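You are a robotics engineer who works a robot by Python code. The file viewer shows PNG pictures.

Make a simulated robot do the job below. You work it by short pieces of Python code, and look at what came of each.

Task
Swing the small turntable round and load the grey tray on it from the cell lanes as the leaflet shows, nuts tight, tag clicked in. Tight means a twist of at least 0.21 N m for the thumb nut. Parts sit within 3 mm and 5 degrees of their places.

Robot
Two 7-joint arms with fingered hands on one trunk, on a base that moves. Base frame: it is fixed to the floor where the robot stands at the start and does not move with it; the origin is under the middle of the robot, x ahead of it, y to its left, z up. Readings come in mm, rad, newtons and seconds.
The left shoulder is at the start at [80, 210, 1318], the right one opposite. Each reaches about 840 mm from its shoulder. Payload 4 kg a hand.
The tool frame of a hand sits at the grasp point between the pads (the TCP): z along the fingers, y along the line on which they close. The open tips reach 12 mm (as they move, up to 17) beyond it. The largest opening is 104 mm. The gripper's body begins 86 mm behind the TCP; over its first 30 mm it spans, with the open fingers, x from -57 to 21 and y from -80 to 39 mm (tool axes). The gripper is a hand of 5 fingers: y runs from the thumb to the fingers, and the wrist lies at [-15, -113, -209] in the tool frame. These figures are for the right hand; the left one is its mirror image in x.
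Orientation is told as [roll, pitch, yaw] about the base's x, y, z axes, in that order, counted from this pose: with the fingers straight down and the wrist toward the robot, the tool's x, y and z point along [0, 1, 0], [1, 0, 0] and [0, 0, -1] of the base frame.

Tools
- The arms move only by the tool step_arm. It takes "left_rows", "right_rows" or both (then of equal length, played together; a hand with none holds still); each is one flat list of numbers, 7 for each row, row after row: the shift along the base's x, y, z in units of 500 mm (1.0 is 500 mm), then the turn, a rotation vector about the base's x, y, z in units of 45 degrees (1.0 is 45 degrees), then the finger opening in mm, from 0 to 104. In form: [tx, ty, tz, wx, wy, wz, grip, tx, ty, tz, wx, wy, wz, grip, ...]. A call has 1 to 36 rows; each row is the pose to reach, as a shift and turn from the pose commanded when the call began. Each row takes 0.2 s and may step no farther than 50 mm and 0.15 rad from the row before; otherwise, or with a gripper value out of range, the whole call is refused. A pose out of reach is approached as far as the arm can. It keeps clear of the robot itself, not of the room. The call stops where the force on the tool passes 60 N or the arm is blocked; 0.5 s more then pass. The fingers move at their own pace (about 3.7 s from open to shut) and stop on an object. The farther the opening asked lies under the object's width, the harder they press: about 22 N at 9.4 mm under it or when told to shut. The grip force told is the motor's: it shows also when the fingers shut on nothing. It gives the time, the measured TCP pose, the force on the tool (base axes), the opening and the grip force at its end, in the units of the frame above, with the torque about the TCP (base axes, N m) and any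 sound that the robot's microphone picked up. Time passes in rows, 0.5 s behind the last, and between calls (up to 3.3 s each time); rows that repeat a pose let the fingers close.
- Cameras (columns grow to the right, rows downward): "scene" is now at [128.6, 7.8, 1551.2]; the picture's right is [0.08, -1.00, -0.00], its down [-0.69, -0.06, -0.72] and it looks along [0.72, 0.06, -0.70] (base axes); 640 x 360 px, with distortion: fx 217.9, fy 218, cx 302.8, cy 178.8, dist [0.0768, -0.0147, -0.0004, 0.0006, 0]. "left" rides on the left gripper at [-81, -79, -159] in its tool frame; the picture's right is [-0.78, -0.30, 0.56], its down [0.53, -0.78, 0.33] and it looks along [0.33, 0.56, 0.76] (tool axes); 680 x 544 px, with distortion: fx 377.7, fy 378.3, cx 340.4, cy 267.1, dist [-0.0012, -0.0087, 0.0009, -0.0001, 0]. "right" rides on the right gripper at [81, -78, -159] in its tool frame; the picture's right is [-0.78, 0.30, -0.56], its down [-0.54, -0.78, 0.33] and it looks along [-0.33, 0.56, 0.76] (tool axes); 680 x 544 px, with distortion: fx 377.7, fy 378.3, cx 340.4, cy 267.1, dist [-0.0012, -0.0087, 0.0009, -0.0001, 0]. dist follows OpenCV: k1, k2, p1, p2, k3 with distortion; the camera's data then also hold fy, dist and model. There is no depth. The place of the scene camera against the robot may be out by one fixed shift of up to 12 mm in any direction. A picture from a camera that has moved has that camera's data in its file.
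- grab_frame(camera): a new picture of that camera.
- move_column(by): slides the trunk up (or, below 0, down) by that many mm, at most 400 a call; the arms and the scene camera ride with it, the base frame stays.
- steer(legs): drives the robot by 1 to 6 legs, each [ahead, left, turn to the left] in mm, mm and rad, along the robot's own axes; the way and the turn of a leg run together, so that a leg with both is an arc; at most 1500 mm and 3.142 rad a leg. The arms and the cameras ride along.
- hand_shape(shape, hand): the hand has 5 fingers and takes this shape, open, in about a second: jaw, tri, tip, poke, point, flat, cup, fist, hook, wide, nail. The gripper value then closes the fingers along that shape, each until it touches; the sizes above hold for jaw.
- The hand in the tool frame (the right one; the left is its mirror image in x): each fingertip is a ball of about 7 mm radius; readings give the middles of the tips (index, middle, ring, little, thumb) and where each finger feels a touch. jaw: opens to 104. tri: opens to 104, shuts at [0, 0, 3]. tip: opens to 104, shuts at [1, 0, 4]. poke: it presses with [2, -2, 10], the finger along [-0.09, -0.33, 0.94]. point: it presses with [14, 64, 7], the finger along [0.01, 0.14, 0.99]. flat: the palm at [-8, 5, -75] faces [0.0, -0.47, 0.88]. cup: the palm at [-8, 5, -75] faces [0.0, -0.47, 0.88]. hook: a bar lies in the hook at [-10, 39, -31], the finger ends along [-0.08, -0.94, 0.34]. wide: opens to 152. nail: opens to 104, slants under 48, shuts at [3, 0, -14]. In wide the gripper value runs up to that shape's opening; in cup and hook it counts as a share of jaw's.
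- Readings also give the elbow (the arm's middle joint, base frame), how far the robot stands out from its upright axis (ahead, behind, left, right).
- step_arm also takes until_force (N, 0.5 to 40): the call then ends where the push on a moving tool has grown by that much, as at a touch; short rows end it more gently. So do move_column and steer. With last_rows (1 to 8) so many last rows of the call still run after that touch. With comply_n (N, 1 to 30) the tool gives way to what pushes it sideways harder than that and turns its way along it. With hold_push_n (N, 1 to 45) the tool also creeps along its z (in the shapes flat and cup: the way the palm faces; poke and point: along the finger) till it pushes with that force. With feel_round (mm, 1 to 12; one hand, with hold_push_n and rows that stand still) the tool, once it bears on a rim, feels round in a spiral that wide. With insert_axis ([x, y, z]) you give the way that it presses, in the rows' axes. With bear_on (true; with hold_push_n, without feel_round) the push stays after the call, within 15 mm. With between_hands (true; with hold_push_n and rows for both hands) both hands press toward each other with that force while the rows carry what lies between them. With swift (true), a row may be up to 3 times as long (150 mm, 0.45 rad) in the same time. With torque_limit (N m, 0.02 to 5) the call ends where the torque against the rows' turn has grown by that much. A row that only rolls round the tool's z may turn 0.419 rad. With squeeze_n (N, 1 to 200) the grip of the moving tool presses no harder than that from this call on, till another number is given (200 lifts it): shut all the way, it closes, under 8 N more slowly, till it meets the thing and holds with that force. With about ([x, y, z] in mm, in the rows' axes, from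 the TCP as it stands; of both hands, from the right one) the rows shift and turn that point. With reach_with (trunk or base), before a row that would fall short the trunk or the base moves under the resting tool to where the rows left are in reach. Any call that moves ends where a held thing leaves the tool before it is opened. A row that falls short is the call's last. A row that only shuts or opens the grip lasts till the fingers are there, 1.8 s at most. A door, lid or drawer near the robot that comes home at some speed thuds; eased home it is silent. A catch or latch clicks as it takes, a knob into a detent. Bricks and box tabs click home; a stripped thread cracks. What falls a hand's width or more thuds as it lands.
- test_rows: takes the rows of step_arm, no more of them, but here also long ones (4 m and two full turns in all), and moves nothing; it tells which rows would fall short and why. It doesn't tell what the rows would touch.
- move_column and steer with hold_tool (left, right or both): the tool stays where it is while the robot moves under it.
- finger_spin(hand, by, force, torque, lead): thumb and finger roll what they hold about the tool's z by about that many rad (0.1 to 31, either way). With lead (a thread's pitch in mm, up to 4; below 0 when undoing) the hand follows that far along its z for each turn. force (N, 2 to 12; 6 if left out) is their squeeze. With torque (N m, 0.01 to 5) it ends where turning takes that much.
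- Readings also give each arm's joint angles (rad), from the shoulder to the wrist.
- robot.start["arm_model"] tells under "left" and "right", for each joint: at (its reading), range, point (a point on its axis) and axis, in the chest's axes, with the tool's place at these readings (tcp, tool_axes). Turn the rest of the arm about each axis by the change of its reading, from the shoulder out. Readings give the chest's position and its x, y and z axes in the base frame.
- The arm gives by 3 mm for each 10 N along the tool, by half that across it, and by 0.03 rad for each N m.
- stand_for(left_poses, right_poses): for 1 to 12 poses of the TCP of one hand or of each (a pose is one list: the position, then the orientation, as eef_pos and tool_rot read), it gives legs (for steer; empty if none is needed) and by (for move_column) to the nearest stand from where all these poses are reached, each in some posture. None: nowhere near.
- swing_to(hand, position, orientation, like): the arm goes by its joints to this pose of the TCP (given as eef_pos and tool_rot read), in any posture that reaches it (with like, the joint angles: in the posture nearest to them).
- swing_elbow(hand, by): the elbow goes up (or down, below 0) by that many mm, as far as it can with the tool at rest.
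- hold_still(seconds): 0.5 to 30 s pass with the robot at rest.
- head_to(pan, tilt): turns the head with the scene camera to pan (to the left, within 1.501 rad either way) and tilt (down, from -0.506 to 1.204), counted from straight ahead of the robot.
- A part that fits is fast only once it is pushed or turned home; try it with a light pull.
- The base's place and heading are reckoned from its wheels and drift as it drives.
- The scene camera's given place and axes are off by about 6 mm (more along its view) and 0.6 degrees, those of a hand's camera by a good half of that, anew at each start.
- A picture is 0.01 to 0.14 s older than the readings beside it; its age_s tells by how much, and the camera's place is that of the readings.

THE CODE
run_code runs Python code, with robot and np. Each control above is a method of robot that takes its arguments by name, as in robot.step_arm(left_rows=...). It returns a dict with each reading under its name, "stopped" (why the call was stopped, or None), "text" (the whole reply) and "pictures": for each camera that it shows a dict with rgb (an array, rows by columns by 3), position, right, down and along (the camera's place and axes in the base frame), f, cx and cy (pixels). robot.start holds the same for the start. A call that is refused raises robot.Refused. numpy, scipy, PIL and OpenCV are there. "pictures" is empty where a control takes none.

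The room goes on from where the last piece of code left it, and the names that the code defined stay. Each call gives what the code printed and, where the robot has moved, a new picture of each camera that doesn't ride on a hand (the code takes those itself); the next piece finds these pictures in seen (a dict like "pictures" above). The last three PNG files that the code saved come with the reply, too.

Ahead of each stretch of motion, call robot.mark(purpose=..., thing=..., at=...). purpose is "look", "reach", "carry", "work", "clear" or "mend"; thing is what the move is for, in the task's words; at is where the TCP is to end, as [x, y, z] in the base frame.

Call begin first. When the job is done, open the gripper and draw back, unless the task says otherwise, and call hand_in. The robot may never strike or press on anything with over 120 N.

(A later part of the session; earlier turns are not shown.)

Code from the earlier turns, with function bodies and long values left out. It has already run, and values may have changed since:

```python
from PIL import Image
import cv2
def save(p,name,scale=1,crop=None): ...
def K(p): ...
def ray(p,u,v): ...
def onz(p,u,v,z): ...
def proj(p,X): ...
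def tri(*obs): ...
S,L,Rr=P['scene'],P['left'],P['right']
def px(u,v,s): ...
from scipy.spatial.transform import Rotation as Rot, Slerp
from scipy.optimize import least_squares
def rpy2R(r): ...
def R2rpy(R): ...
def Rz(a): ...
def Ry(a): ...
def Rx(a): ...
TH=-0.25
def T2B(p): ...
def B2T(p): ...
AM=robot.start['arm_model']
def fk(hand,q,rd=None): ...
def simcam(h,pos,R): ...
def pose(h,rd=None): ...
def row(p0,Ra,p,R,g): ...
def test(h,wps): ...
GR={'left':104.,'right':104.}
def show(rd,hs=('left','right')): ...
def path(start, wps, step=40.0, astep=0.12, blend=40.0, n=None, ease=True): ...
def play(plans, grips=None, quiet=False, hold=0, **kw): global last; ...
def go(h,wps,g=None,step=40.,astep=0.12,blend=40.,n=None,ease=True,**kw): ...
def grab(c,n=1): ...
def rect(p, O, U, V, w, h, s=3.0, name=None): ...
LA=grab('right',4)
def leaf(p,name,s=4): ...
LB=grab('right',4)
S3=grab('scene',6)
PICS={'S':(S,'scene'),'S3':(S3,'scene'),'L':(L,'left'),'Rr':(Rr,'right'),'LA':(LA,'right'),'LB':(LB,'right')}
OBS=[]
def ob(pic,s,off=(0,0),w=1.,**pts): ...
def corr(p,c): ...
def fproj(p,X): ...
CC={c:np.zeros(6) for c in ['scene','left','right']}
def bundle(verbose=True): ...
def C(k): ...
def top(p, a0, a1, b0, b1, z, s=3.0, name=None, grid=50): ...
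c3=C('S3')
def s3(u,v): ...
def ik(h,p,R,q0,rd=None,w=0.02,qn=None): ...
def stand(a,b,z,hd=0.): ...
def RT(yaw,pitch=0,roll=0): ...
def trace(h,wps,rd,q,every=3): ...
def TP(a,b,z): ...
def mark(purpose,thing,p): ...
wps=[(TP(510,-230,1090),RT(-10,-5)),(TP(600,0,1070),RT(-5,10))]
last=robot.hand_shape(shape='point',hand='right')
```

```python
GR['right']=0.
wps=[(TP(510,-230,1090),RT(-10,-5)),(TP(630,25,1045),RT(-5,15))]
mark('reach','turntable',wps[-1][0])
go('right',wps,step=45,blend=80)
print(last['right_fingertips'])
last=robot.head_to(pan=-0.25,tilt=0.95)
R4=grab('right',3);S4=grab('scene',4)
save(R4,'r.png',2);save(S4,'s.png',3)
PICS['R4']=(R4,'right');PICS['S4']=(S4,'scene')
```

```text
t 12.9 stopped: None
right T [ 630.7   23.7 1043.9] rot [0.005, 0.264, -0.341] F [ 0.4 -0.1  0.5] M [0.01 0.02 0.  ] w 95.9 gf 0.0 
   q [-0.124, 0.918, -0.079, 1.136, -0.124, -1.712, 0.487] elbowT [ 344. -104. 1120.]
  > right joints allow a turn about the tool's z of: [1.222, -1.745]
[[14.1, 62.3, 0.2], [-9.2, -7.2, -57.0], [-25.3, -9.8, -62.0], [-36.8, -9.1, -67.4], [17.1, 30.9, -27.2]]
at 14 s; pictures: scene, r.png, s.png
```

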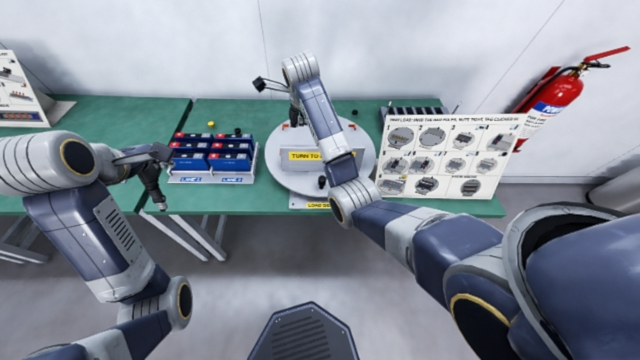

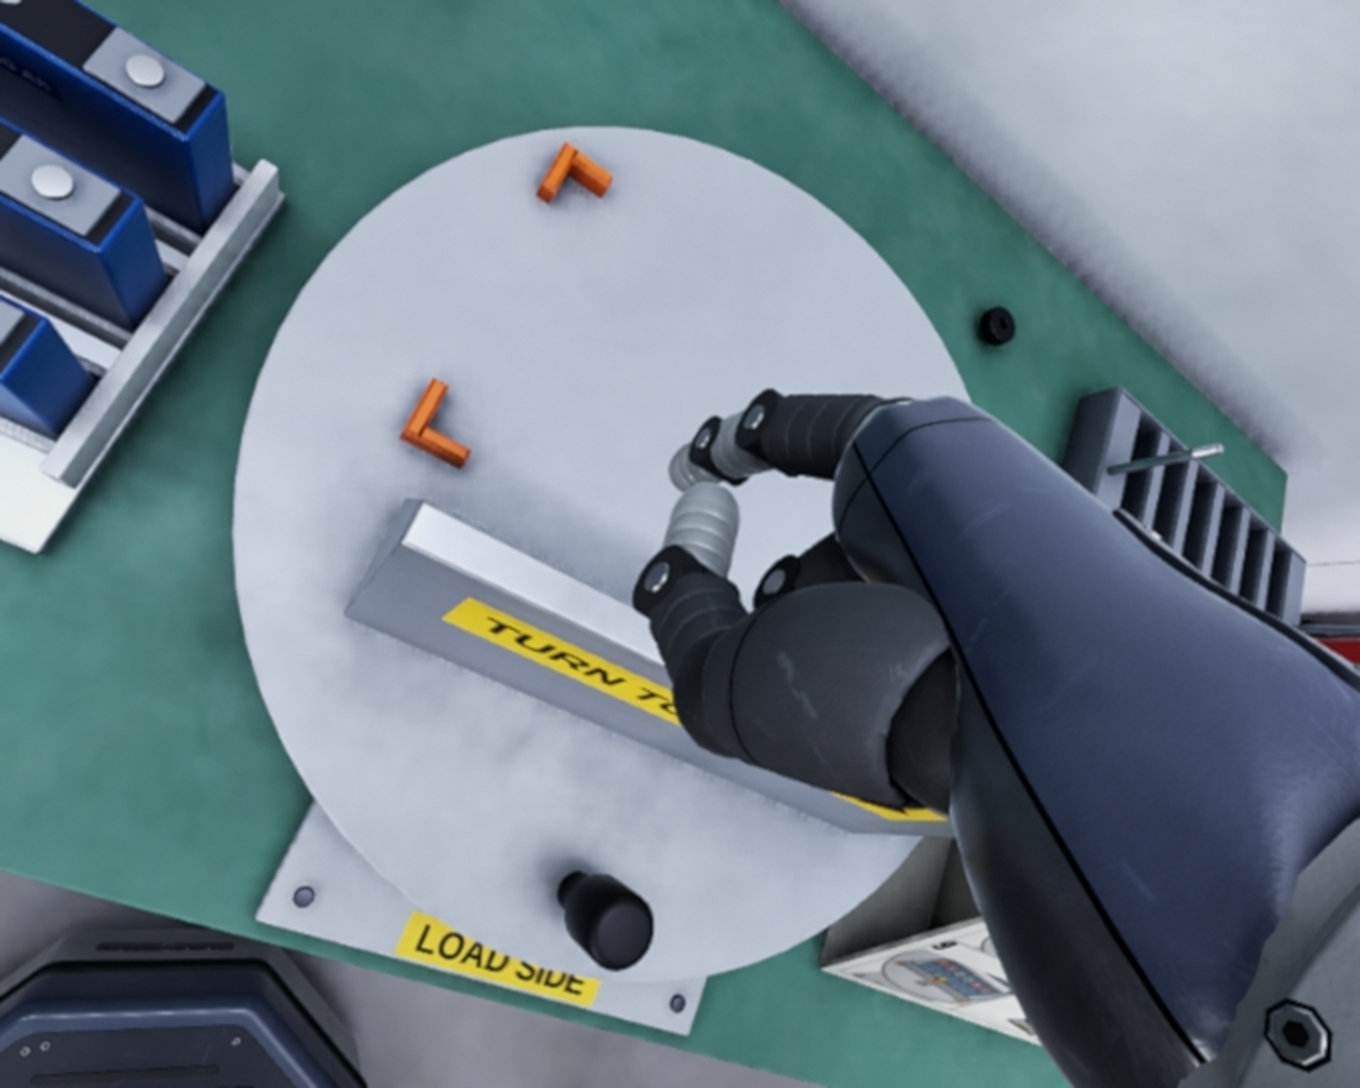

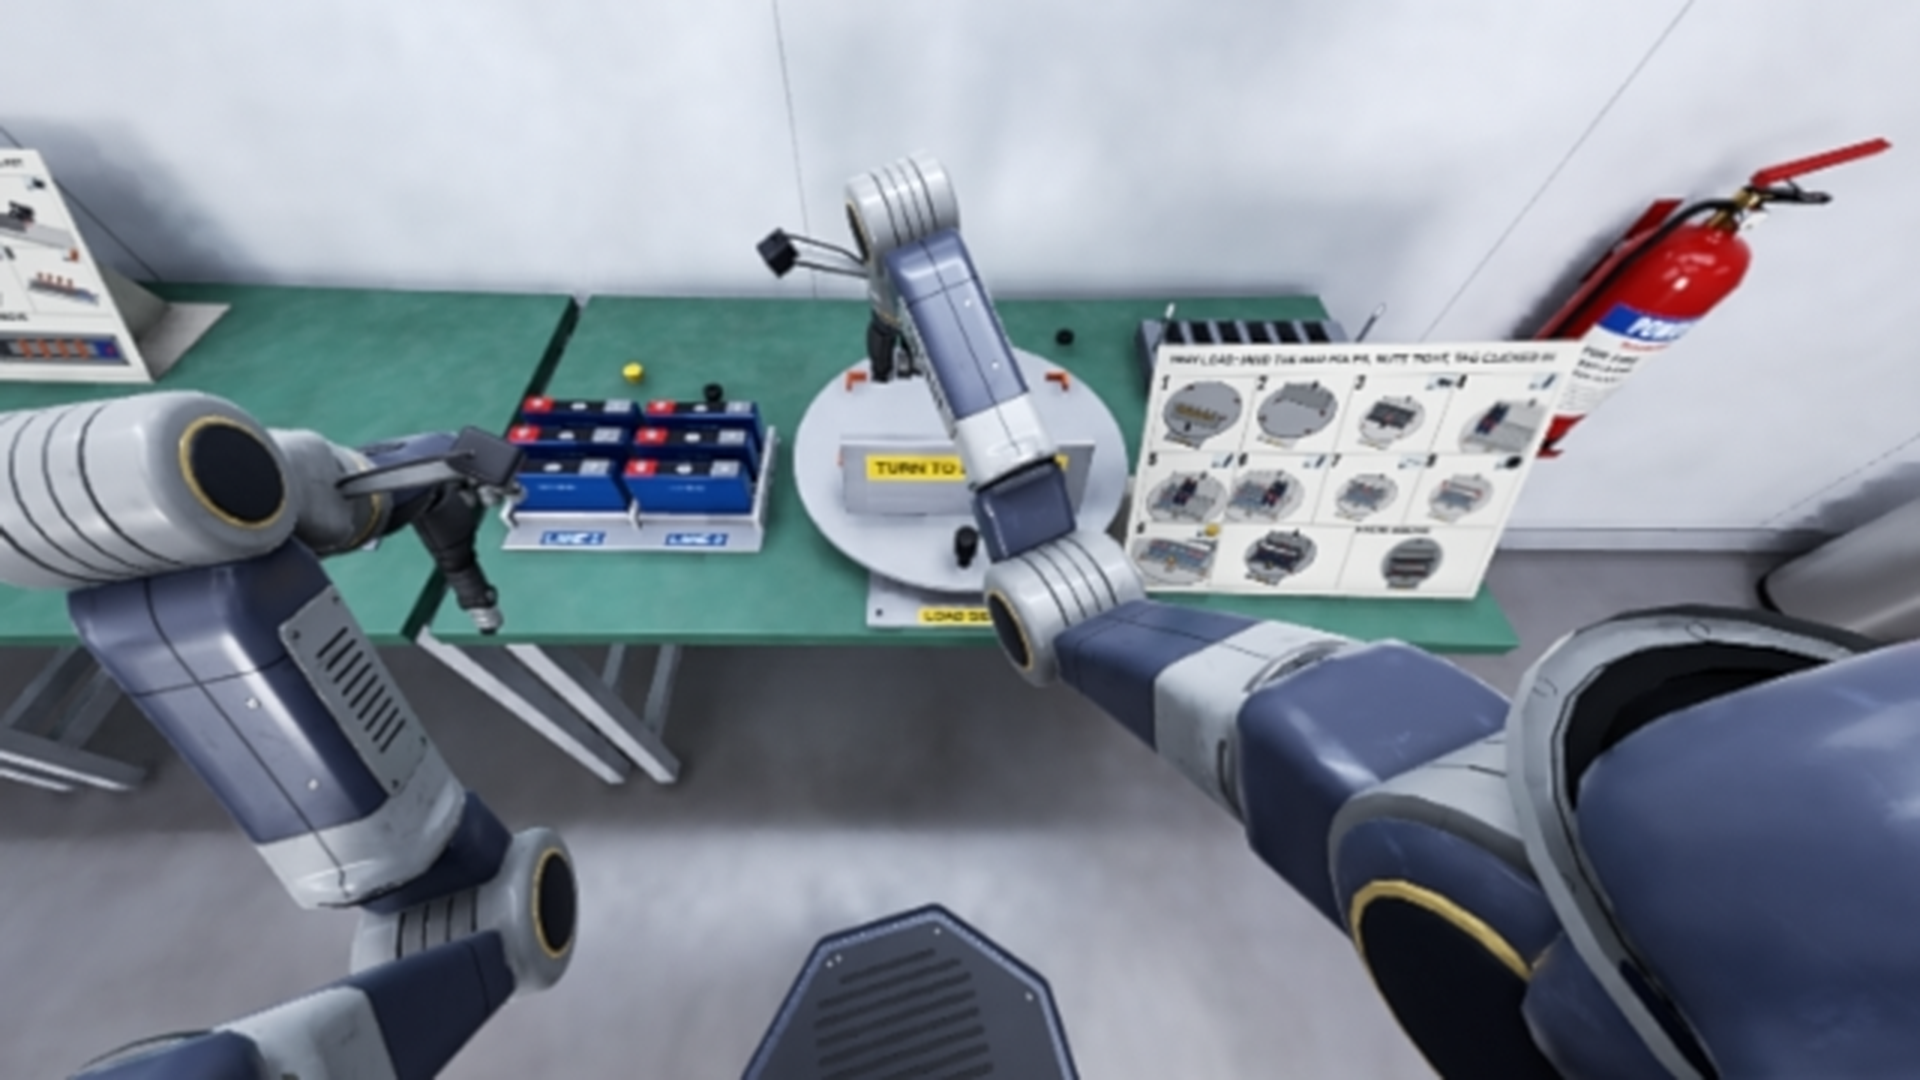

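```python
ob('R4',2,knob=(624,936),baseL=(257,918),baseR=(688,1033),scrL=(304,896),scrR=(677,1002),wallBL=(346,612),wallTLo=(403,545),wallTLi=(424,502),labTL=(471,598),labBL=(443,617),laneFR=(36,551),p2b=(52,181),p2c=(146,70),nut2=(997,326),studL=(1222,449),leafBL=(821,966),tabBR=(1287,471),wallBR=(850,833),trayBL=(1119,388),trayBR=(1306,560),brk1=(566,143))
ob('Rr',2,wallTLo=(369,371),wallTLi=(390,356),brk1=(549,268))
ob('L',2,wallTLo=(1272,10))
ob('LA',2,studL=(521,312))
ob('S3',6,(130,90),nut2=(632,380),studL=(783,266),trayBL=(755,305),trayBR=(1040,205),studR=(1084,172))
ob('S4',3,nut2=(1065,337),nut1=(713,392),tag=(632,371),laneFR=(760,549),baseL=(866,625),scrL=(879,612),leafBR=(1476,597),leafTR=(1582,342),leafTL=(1160,345),tabBR=(1318,296),tabBL=(591,296),studL=(1172,304),studR=(1385,304),knob=(967,537))
X=bundle()
def rim(pic,pts,z):
    c=C(pic);return np.array([B2T(onz(c,*px(u,v,2),z))[:2] for u,v in pts])
def circ(Q):
    s=least_squares(lambda x:np.linalg.norm(Q-x[:2],axis=1)-x[2],np.r_[Q.mean(0),200]);return s.x,s.fun.std()
for z in (855,860,865,870):
    print(z,circ(rim('R4',[(600,126),(451,160),(322,262),(260,381),(233,520),(262,700),(380,880),(700,976),(830,926),(915,843),(750,159),(903,285),(965,390)],z)),circ(rim('Rr',[(470,254),(322,305),(240,403),(211,530),(250,675),(400,840),(560,895),(640,300),(775,430),(832,620)],z)))
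```

```text
scene [3.05  9.064 2.891] [ 0.086 -2.947  3.877]
left [ 1.479 -0.005  5.341] [-0.925 -1.156  0.861]
right [ 0.605 -1.487  6.804] [ 0.733  4.681 10.19 ]
baseL [494.4  60.  805.6] [('S', 0.3), ('Rr', 0.1), ('S3', 0.5), ('R4', 0.1), ('S4', 0.5)]
baseR [ 493.  -178.   806.3] [('S', 0.2), ('Rr', 0.3), ('S3', 0.8), ('R4', 0.3)]
brk1 [885.5 101.9 870. ] [('R4', 0.0), ('Rr', 0.0)]
knob [551.6 -58.8 915.3] [('S', 0.7), ('Rr', 0.8), ('S3', 1.0), ('R4', 0.4), ('S4', 0.8)]
labBL [637.7  60.  915. ] [('S', 0.4), ('Rr', 0.2), ('S3', 0.3), ('R4', 0.2)]
labBR [ 636.1 -181.9  912.3] [('S', 0.7), ('Rr', 0.1), ('S3', 0.9)]
labTL [643.7  59.5 950.6] [('S', 0.4), ('Rr', 0.1), ('S3', 0.3), ('R4', 0.1)]
labTR [ 665.3 -187.6  926.8] [('S', 0.7), ('S3', 1.1)]
laneFR [605.7 208.2 808.5] [('S', 0.6), ('L', 0.3), ('Rr', 0.7), ('S3', 0.8), ('R4', 0.3), ('S4', 0.4)]
leafBL [ 545.6 -257.4  804.9] [('S3', 0.4), ('LA', 0.4), ('R4', 0.9)]
leafBR [ 540.4 -683.   797.5] [('S', 0.5), ('S3', 0.2), ('LA', 0.4), ('LB', 0.1), ('S4', 1.7)]
leafTL [ 690.5 -259.9 1067.4] [('S3', 0.7), ('LA', 0.1), ('S4', 0.3)]
leafTR [ 677.8 -671.8 1069.7] [('S3', 0.4), ('LB', 0.2), ('S4', 0.7)]
nut1 [900.4 316.3 820.9] [('S', 0.6), ('L', 0.7), ('Rr', 0.2), ('S4', 0.7)]
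nut2 [1041.9 -256.3  808.8] [('R4', 0.1), ('S3', 0.4), ('S4', 0.2)]
p2a [664.6 241.1 905.5] [('L', 0.4), ('Rr', 0.4)]
p2b [718.  239.4 908.1] [('L', 0.1), ('Rr', 0.3), ('R4', 0.2)]
p2c [773.1 239.2 907. ] [('L', 0.1), ('Rr', 0.3), ('R4', 0.2)]
scrL [508.8  46.1 809.6] [('S', 0.4), ('Rr', 0.5), ('S3', 0.5), ('R4', 0.2), ('S4', 0.2)]
scrR [ 507.1 -163.2  808.8] [('S', 0.5), ('Rr', 0.6), ('S3', 0.4), ('R4', 0.3)]
studL [ 960.9 -376.8  926.4] [('R4', 0.5), ('LA', 1.5), ('S3', 0.4), ('S4', 0.6)]
studR [ 868.  -609.2  981.7] [('S3', 0.4), ('S4', 0.3)]
tabBL [1155.9  576.1  807.3] [('S', 0.7), ('L', 0.1), ('S4', 0.2)]
tabBR [1164.4 -719.   795.6] [('S', 0.2), ('S3', 0.3), ('R4', 0.3), ('S4', 0.9)]
tag [936.  445.1 827.1] [('S', 0.5), ('L', 0.2), ('S4', 0.2)]
trayBL [1049.7 -380.6  833.3] [('R4', 0.1), ('S3', 0.3)]
trayBR [1028.8 -677.   842.5] [('R4', 0.0), ('S3', 0.2)]
v2a [664.2 291.9 903.4] [('L', 0.3), ('Rr', 0.2)]
v2b [720.2 292.9 901.6] [('L', 0.0), ('Rr', 0.0)]
v2c [773.8 291.8 902.8] [('L', 0.1), ('Rr', 0.0)]
wallBL [629.   88.7 858.7] [('S', 0.4), ('L', 0.7), ('Rr', 0.3), ('S3', 0.4), ('R4', 0.6)]
wallBR [ 625.9 -208.   859. ] [('S', 0.7), ('Rr', 0.3), ('S3', 0.5), ('LA', 0.5), ('R4', 2.3)]
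wallTLi [663.3  88.3 964.9] [('R4', 0.1), ('Rr', 0.2)]
wallTLo [647.5  88.2 968.9] [('R4', 0.2), ('Rr', 1.7), ('L', 0.8)]
855 (array([747.491, -60.455, 229.555]), np.float64(0.8718410844918622)) (array([749.498, -60.704, 229.977]), np.float64(0.9411147962582186))
860 (array([745.543, -58.156, 226.346]), np.float64(0.8596529710635017)) (array([746.036, -60.032, 227.37 ]), np.float64(0.9304458027590194))
865 (array([743.595, -55.857, 223.136]), np.float64(0.8474648576351055)) (array([742.573, -59.36 , 224.763]), np.float64(0.9197768092598398))
870 (array([741.646, -53.558, 219.927]), np.float64(0.8352767442067228)) (array([739.111, -58.688, 222.156]), np.float64(0.9091078157606437))
at 14 s; pictures: none, as the robot has not moved
```

```python
TC=np.array([748.,-60.5,0]);TIP=np.array([14.,62.3,0.2])
def arc(phi,z=954,off=0):
    R=RT(np.interp(phi,[0,110,150,185],[-5,-38,-38,-28]),np.interp(phi,[0,110,185],[15,15,7]))
    t=TC+Rz(np.radians(phi))@np.array([-75.5+off,105,0])+[0,0,z]
    return T2B(t)-R@TIP,R
print(test('right',[arc(0,954,18)]+[arc(p) for p in range(0,190,10)]))
mark('reach','turntable',arc(0,954,14)[0])
go('right',[arc(0,975,18),arc(0,954,14)],step=25,blend=10)
mark('work','turntable',arc(180)[0])
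go('right',[arc(p) for p in range(0,21,4)],step=5,blend=3,until_force=18,ease=False)
p=grab('right');save(p,'r.png',1.5)
```

```text
every row is in reach
right fingertips at the last pose, as now bent (base frame): [[756.0, -363.0, 955.0], [696.0, -337.0, 1021.0], [683.0, -347.0, 1027.0], [676.0, -356.0, 1031.0], [739.0, -340.0, 986.0]]
t 15.8 stopped: None
right T [624.7  36.5 970. ] rot [0.003, 0.264, -0.341] F [ 0.7 -0.2  0.3] M [0.03 0.01 0.01] w 95.9 gf 0.1 
   q [-0.15, 0.805, -0.086, 1.068, -0.136, -1.539, 0.545] elbowT [ 315. -107. 1097.]
  > right joints allow a turn about the tool's z of: [1.047, -1.745]
t 18.7 stopped: None
right T [580.7   9.5 972.1] rot [0.002, 0.252, -0.438] F [3.  0.4 1. ] M [-0.02 -0.06  0.  ] w 95.9 gf 0.1 
   q [-0.148, 0.646, -0.08, 1.337, -0.187, -1.66, 0.613] elbowT [ 282. -120. 1067.]
  > right_touch: [[8.9, 50.4, 4.7], -, -, -, -]
  > right joints allow a turn about the tool's z of: [1.396, -2.269]
at 19 s; pictures: scene, r.png
```

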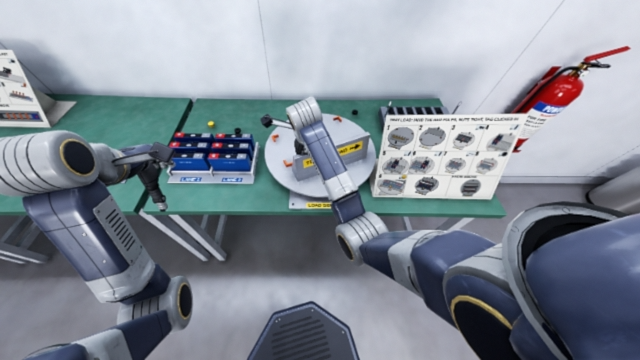

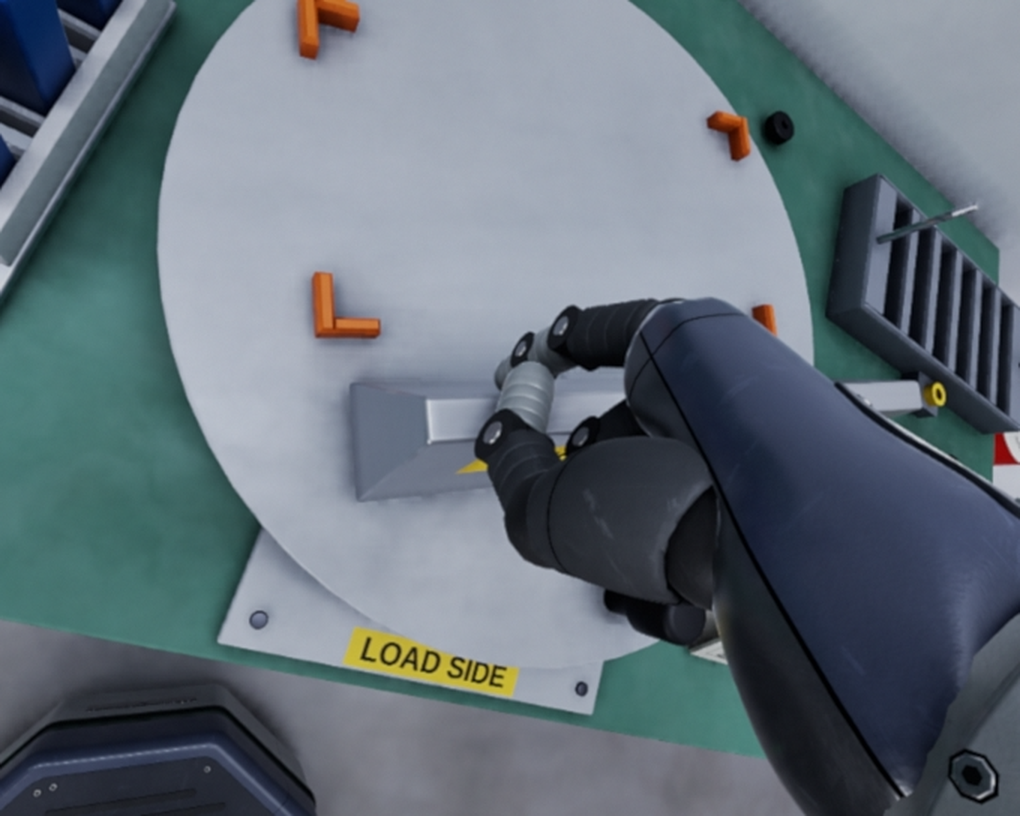

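```python
R5=p;PICS['R5']=(R5,'right')
go('right',[arc(p) for p in range(22,169,2)],step=16,blend=2)
R6=grab('right',2);S6=grab('scene',3);PICS['R6']=(R6,'right');PICS['S6']=(S6,'scene');save(R6,'r.png',2)
print(last['right_fingertips'])
Image.fromarray(np.hstack([top(C(k),460,1000,-320,220,866,1.5) for k in ['R6','S6']])).save('a.png')
```

```text
t 23.8 stopped: None
right T [ 740.7 -159.6  962.9] rot [0.004, 0.153, -0.823] F [-2.7 -1.1  1. ] M [-0.01 -0.03 -0.03] w 0.0 gf 0.0 
   q [0.138, 0.984, 0.03, 0.698, -0.33, -1.293, 0.691] elbowT [ 368. -155. 1137.]
  > right_touch: [[17.2, 73.3, 3.3], -, -, -, -]
  > right joints allow a turn about the tool's z of: [0.524, -1.396]
[[14.2, 66.9, -2.1], [-9.2, -7.2, -57.0], [-25.3, -9.8, -62.0], [-36.8, -9.1, -67.4], [17.1, 30.9, -27.2]]
at 24 s; pictures: scene, r.png, a.png
```

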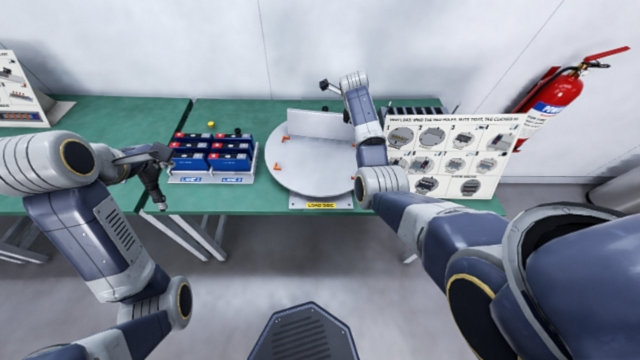

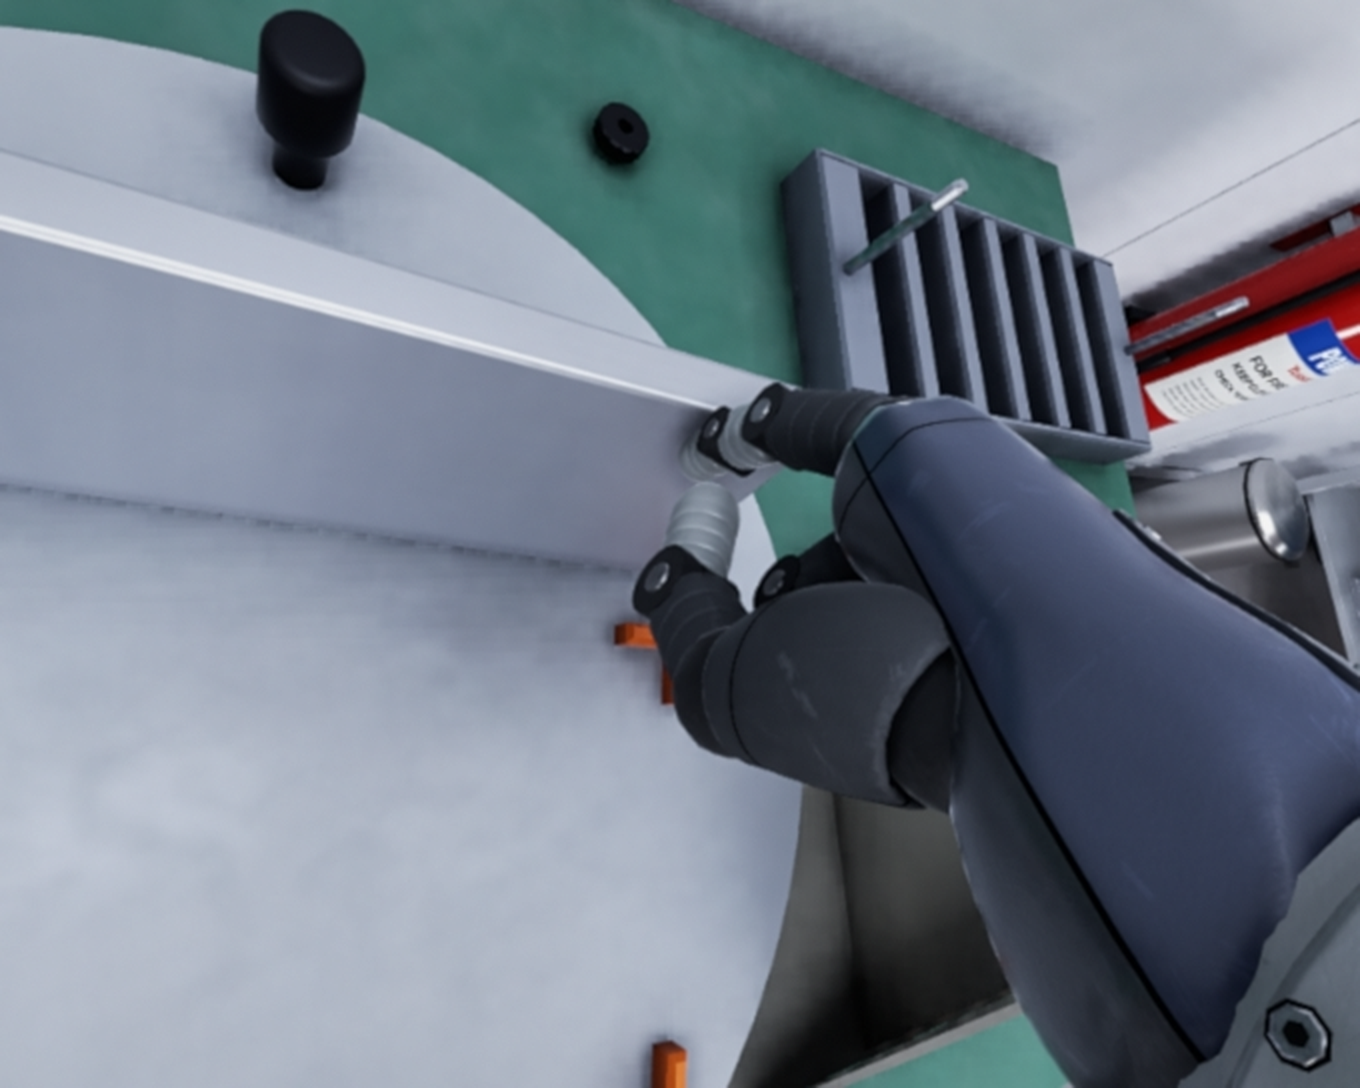

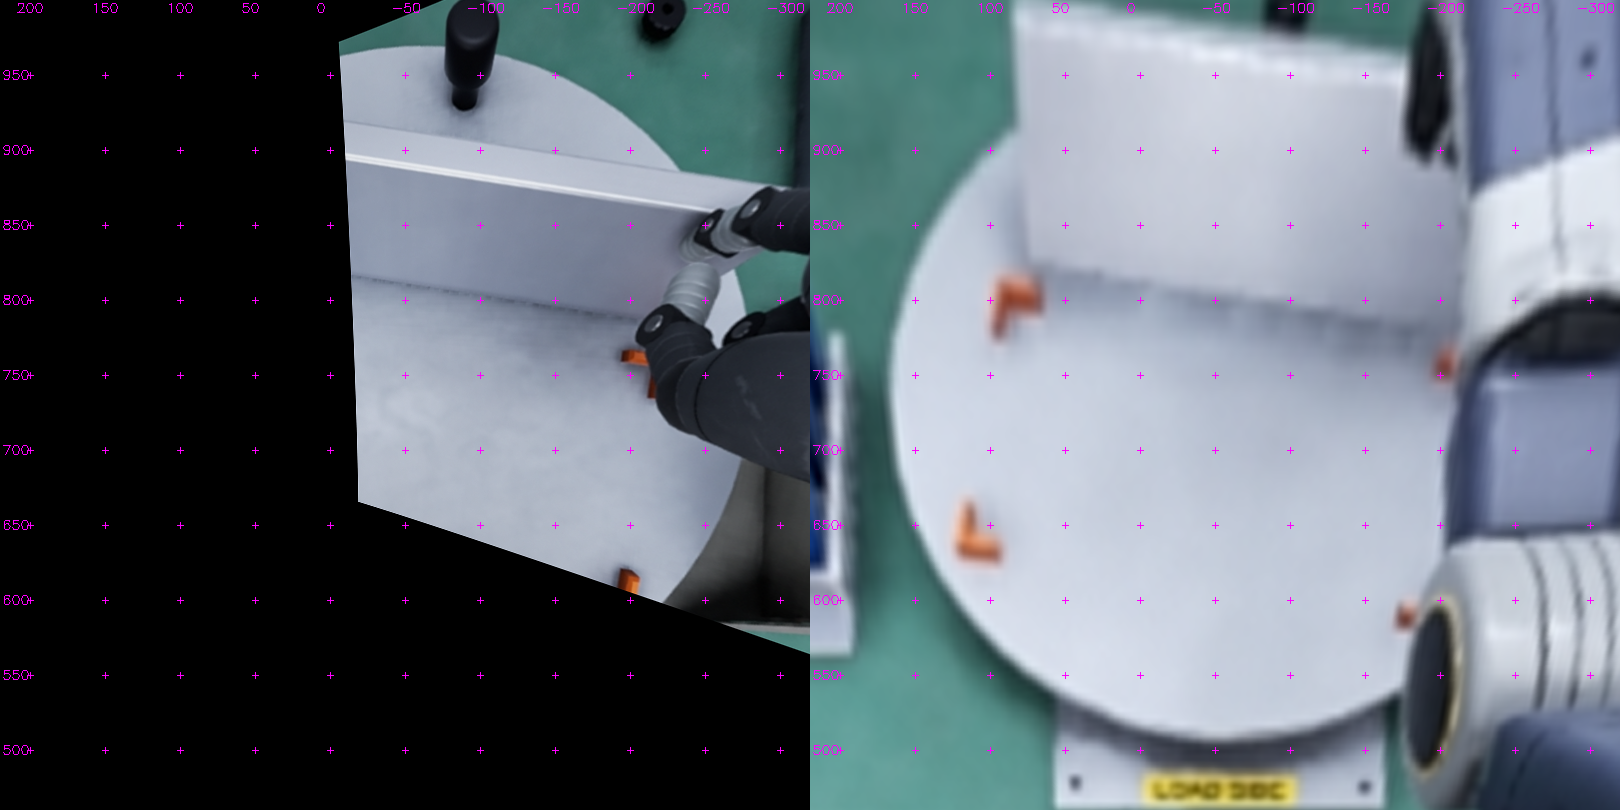

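```python
go('right',[arc(p) for p in (170,172,174,176.5)],step=3,blend=2,until_force=6,ease=False,hold=2)
R7=grab('right',2);S7=grab('scene',3);PICS['R7']=(R7,'right');PICS['S7']=(S7,'scene');save(R7,'r.png',2)
print(last['right_fingertips'])
Image.fromarray(np.hstack([top(C(k),460,1000,-320,220,866,1.5) for k in ['R7','S7']])).save('a.png')
```

```text
t 26.5 stopped: None
right T [ 755.9 -151.   962.9] rot [-0.003, 0.141, -0.785] F [-0.   0.4  0.1] M [-0.    0.02  0.  ] w 0.0 gf 0.1 
   q [0.131, 1.047, 0.021, 0.583, -0.332, -1.229, 0.688] elbowT [ 377. -154. 1152.]
  > left_mean force: [-0.06, -0.01, 0.02]
  > right_mean force: [0.03, 0.02, 0.12]
  > right joints allow a turn about the tool's z of: [0.349, -1.222]
  > heard: click
[[14.6, 62.6, 0.2], [-9.2, -7.2, -57.0], [-25.3, -9.8, -62.0], [-36.8, -9.1, -67.4], [17.1, 30.9, -27.2]]
at 27 s; pictures: scene, r.png, a.png
```

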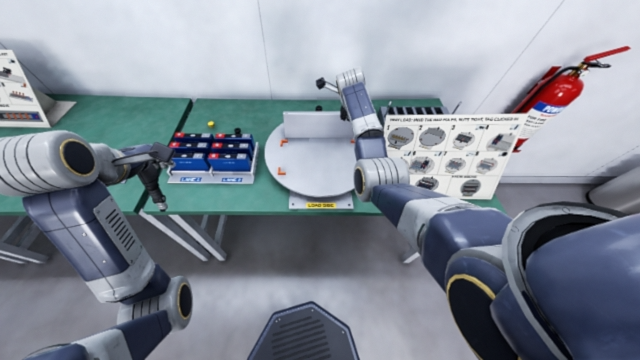

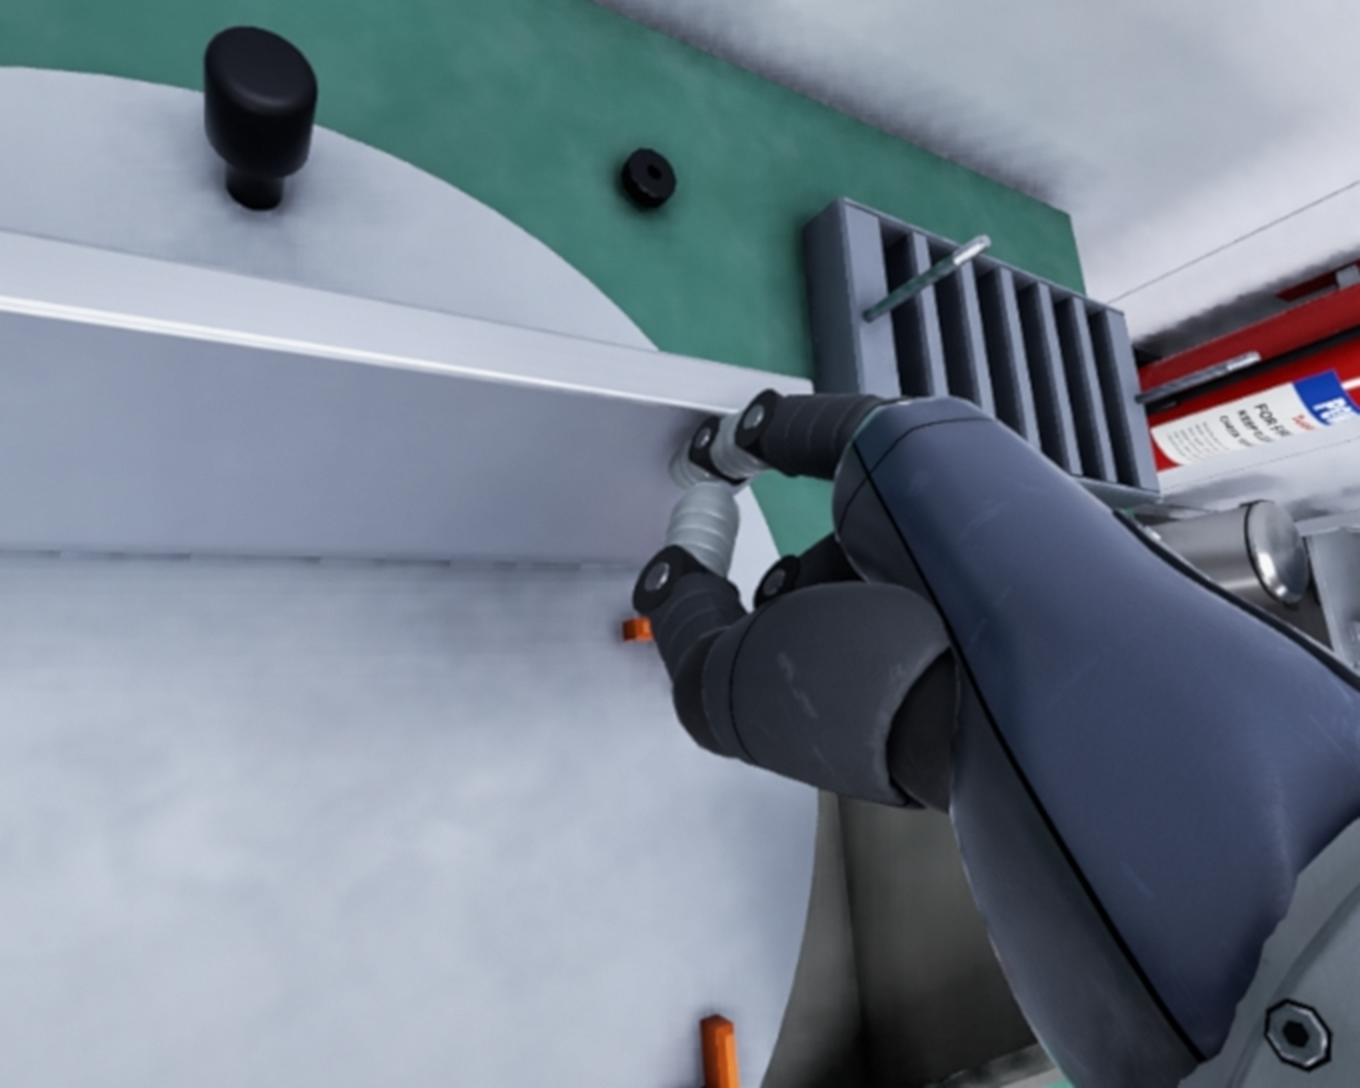

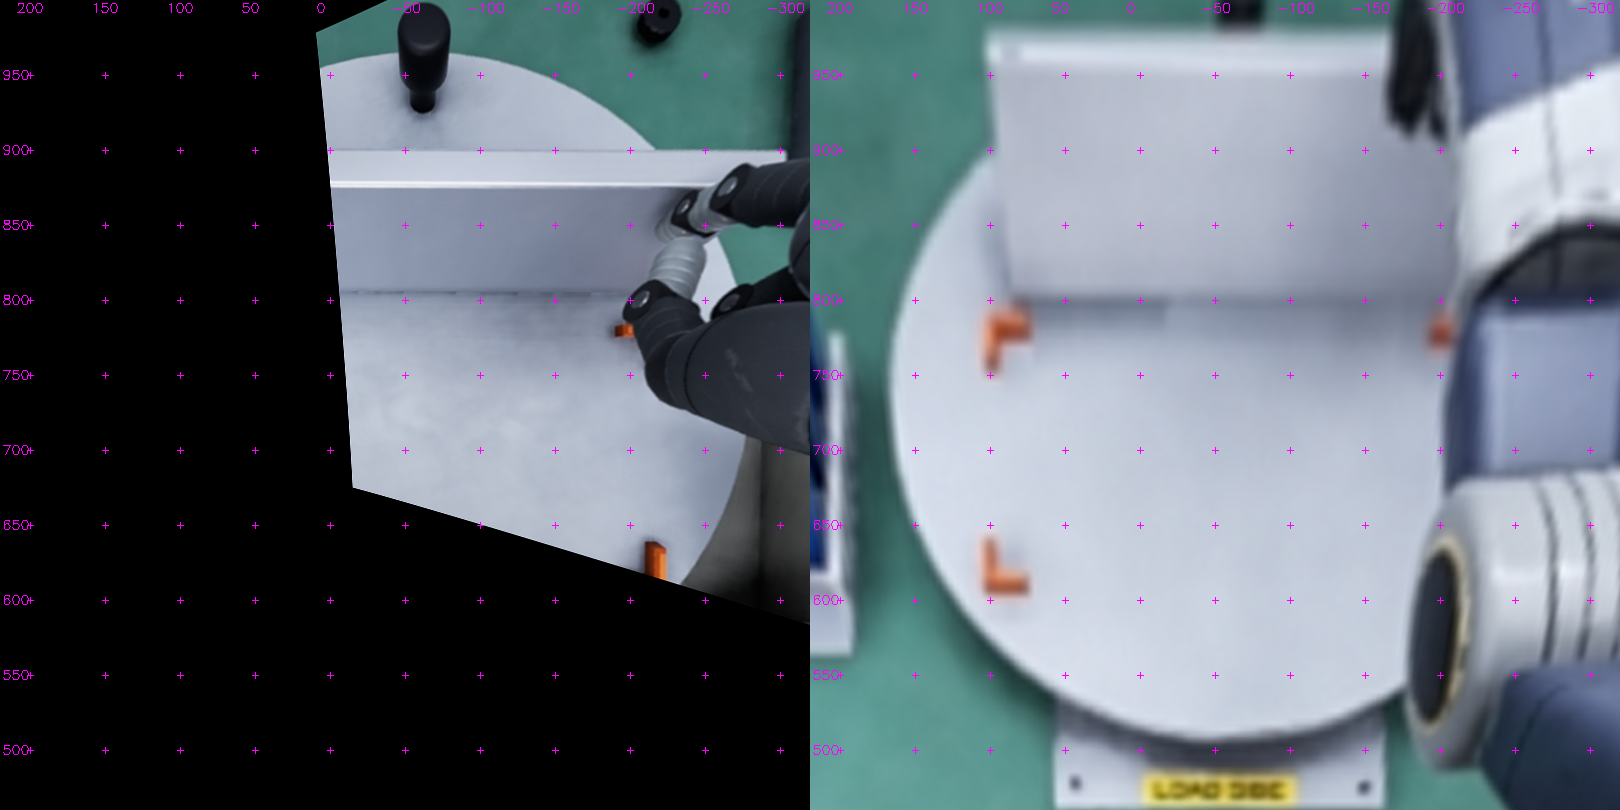

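```python
def zoom(p,box,s,name=None,gamma=1.0):
    im=np.array(Image.fromarray(p['rgb']).crop(box).resize(((box[2]-box[0])*s,(box[3]-box[1])*s),Image.BICUBIC))
    if gamma!=1: im=(255*(im/255.)**gamma).astype(np.uint8)
    if name: Image.fromarray(im).save(name)
    return im
zoom(R6,(380,60,640,250),6,'a.png',0.7)
zoom(R5,(500,70,680,330),5,'b.png',0.7);
```

```text
at 27 s; pictures: a.png, b.png
```

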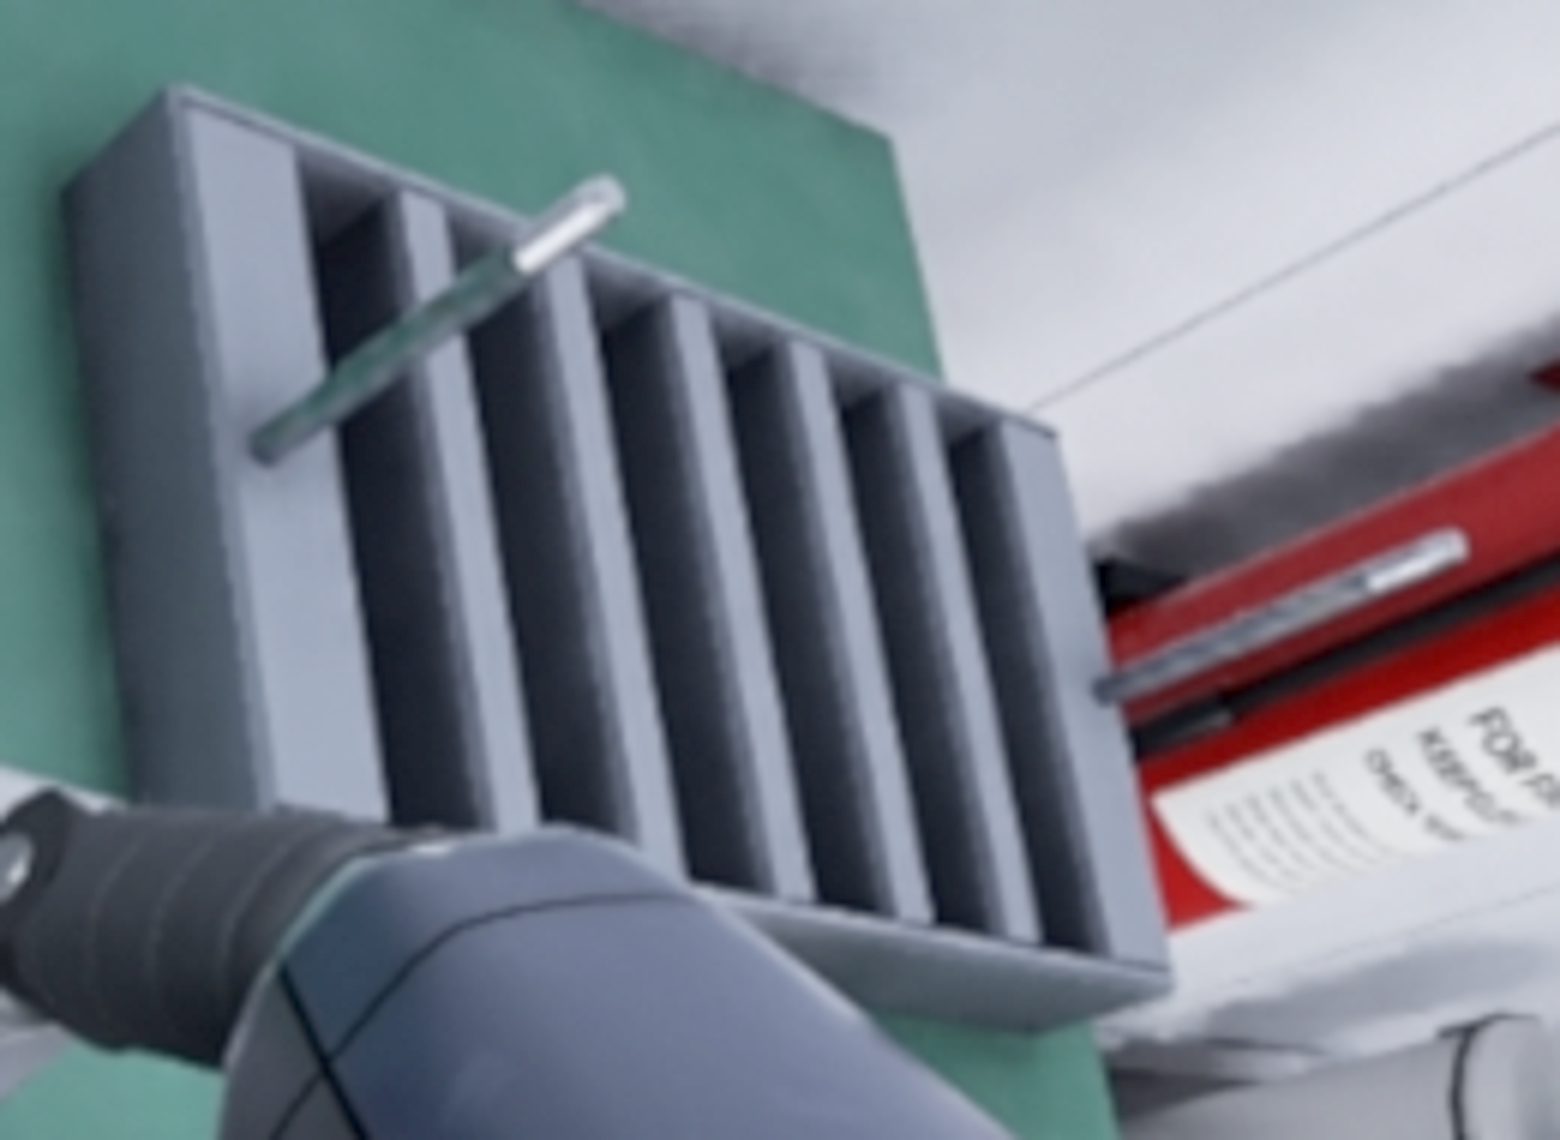

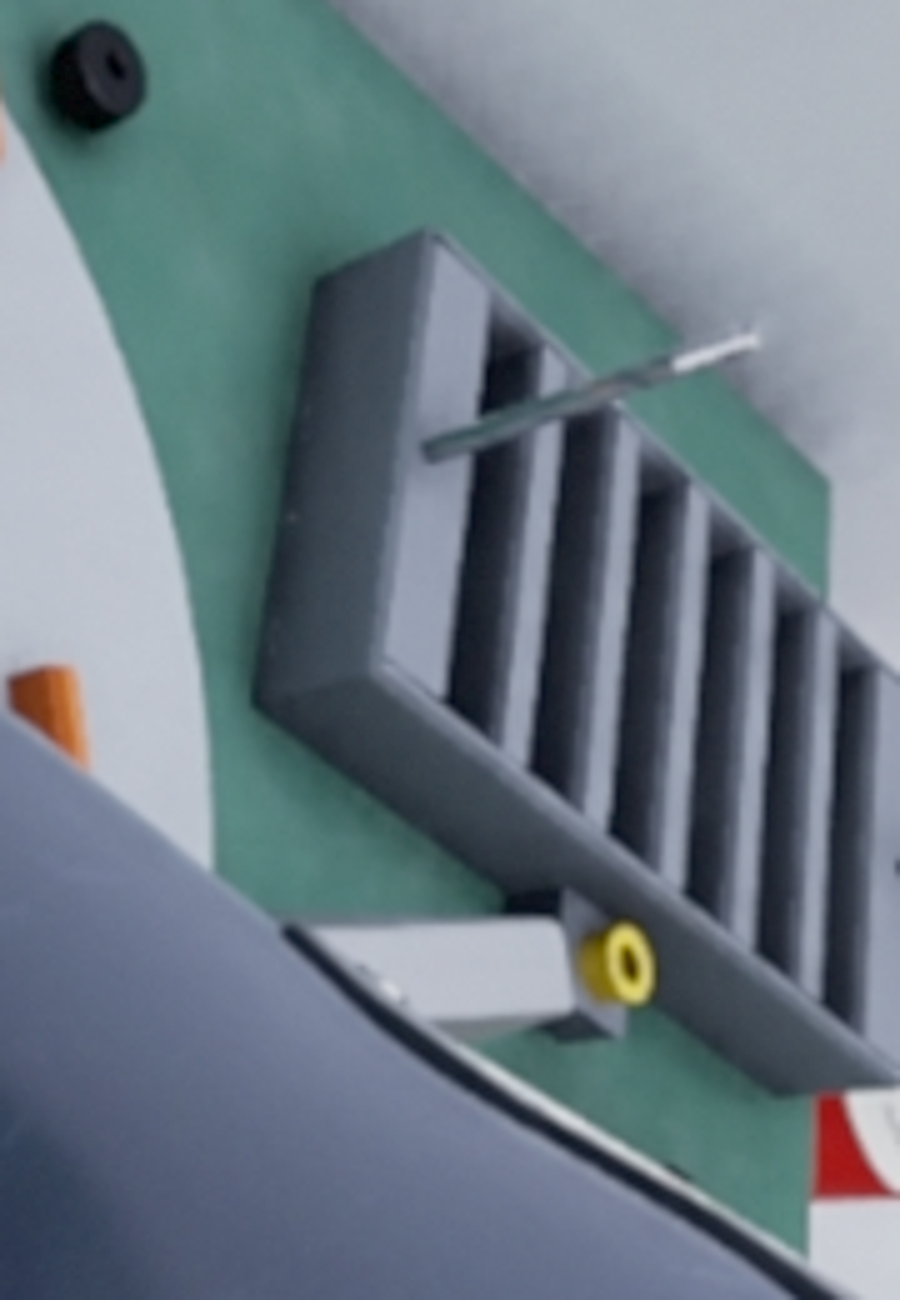

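```python
ob('R6',6,(380,60),trayBL=(174,86),trayBR=(1054,426),trayFR=(1171,978),trayBLb=(62,192),trayFRb=(1035,1032),studL=(608,192),studR=(1458,543),studLb=(262,448),studRb=(1102,692),tabBR=(889,136))
ob('R5',5,(500,70),trayBL=(432,228),trayFL=(374,664),trayBLb=(318,280),trayFLb=(252,705),trayFRb=(778,1094),studL=(757,337),studLb=(430,450),tabBR=(829,482),nut2=(115,66))
ob('R6',2,nut2=(626,125));ob('R7',2,nut2=(654,171),trayBL=(842,197),trayBR=(1124,312),trayFR=(1160,495),studL=(984,241),studR=(1256,357),tabBR=(1069,213));ob('R4',2,nut2=(1002,324))
ob('R5',1.5,baseL=(219,641),baseR=(591,713),scrL=(259,619),scrR=(581,689))
OBS[:]=[o for o in OBS if not(o[1]=='nut2' and o[0][0]=='S') and not (o[0]=='R4' and o[1]=='wallBR')]
X=bundle(False)
for n in X:
    if n.startswith(('tray','stud','nut','tab','base','leaf')): print(n,B2T(X[n]).round(1))
for z in (832,836,840): print(B2T(onz(C('R5'),374/5+499.6,664/5+69.6,z)),B2T(onz(C('R6'),1171/6+379.6,978/6+59.6,z)))
print('bar?',B2T(onz(C('R5'),680/5+499.6,1172/5+69.6,805)))
print('prop',B2T(onz(C('R6'),*px(835,795,2),802)),B2T(onz(C('R6'),*px(865,1060,2),802)),B2T(onz(C('R6'),*px(805,790,2),802)))
top(C('R6'),850,1100,-720,-220,836,3,'a.png');
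```

```text
scene [3.516 7.356 2.771] [-1.036 -3.158  4.249]
left [ 1.86  -0.726  5.994] [-0.249 -0.866  0.641]
right [ 1.147 -2.774  7.583] [-1.533  4.87  10.404]
baseL [495.4  60.  805.4]
baseR [ 493.5 -178.2  806.1]
leafBL [ 546.3 -257.8  805.4]
leafBR [ 540.5 -683.1  798.4]
leafTL [ 691.6 -260.6 1067.7]
leafTR [ 678.1 -672.2 1070.2]
nut1 [902.2 315.8 819.9]
nut2 [1039.  -255.   817.2]
studL [ 961.5 -377.2  925.6]
studLb [ 966.1 -380.5  840.9]
studR [ 951.7 -674.5  923.3]
tabBL [1154.2  574.2  808.8]
tabBR [1158.  -715.   799.2]
trayBL [1045.  -375.7  838.5]
trayBLb [1047.7 -376.2  801.6]
trayBR [1027.1 -675.3  844. ]
trayFR [ 851.1 -562.3  893.3]
trayFRb [ 873.5 -679.9  801.6]
[ 894.857 -377.785  832.   ] [ 879.702 -692.841  832.   ]
[ 890.589 -371.683  836.   ] [ 877.88 -684.41  836.  ]
[ 886.321 -365.582  840.   ] [ 876.058 -675.98   840.   ]
bar? [ 819.489 -609.661  805.   ]
prop [ 673.62  -346.685  802.   ] [ 546.911 -341.284  802.   ] [ 679.564 -327.032  802.   ]
at 27 s; pictures: a.png
```

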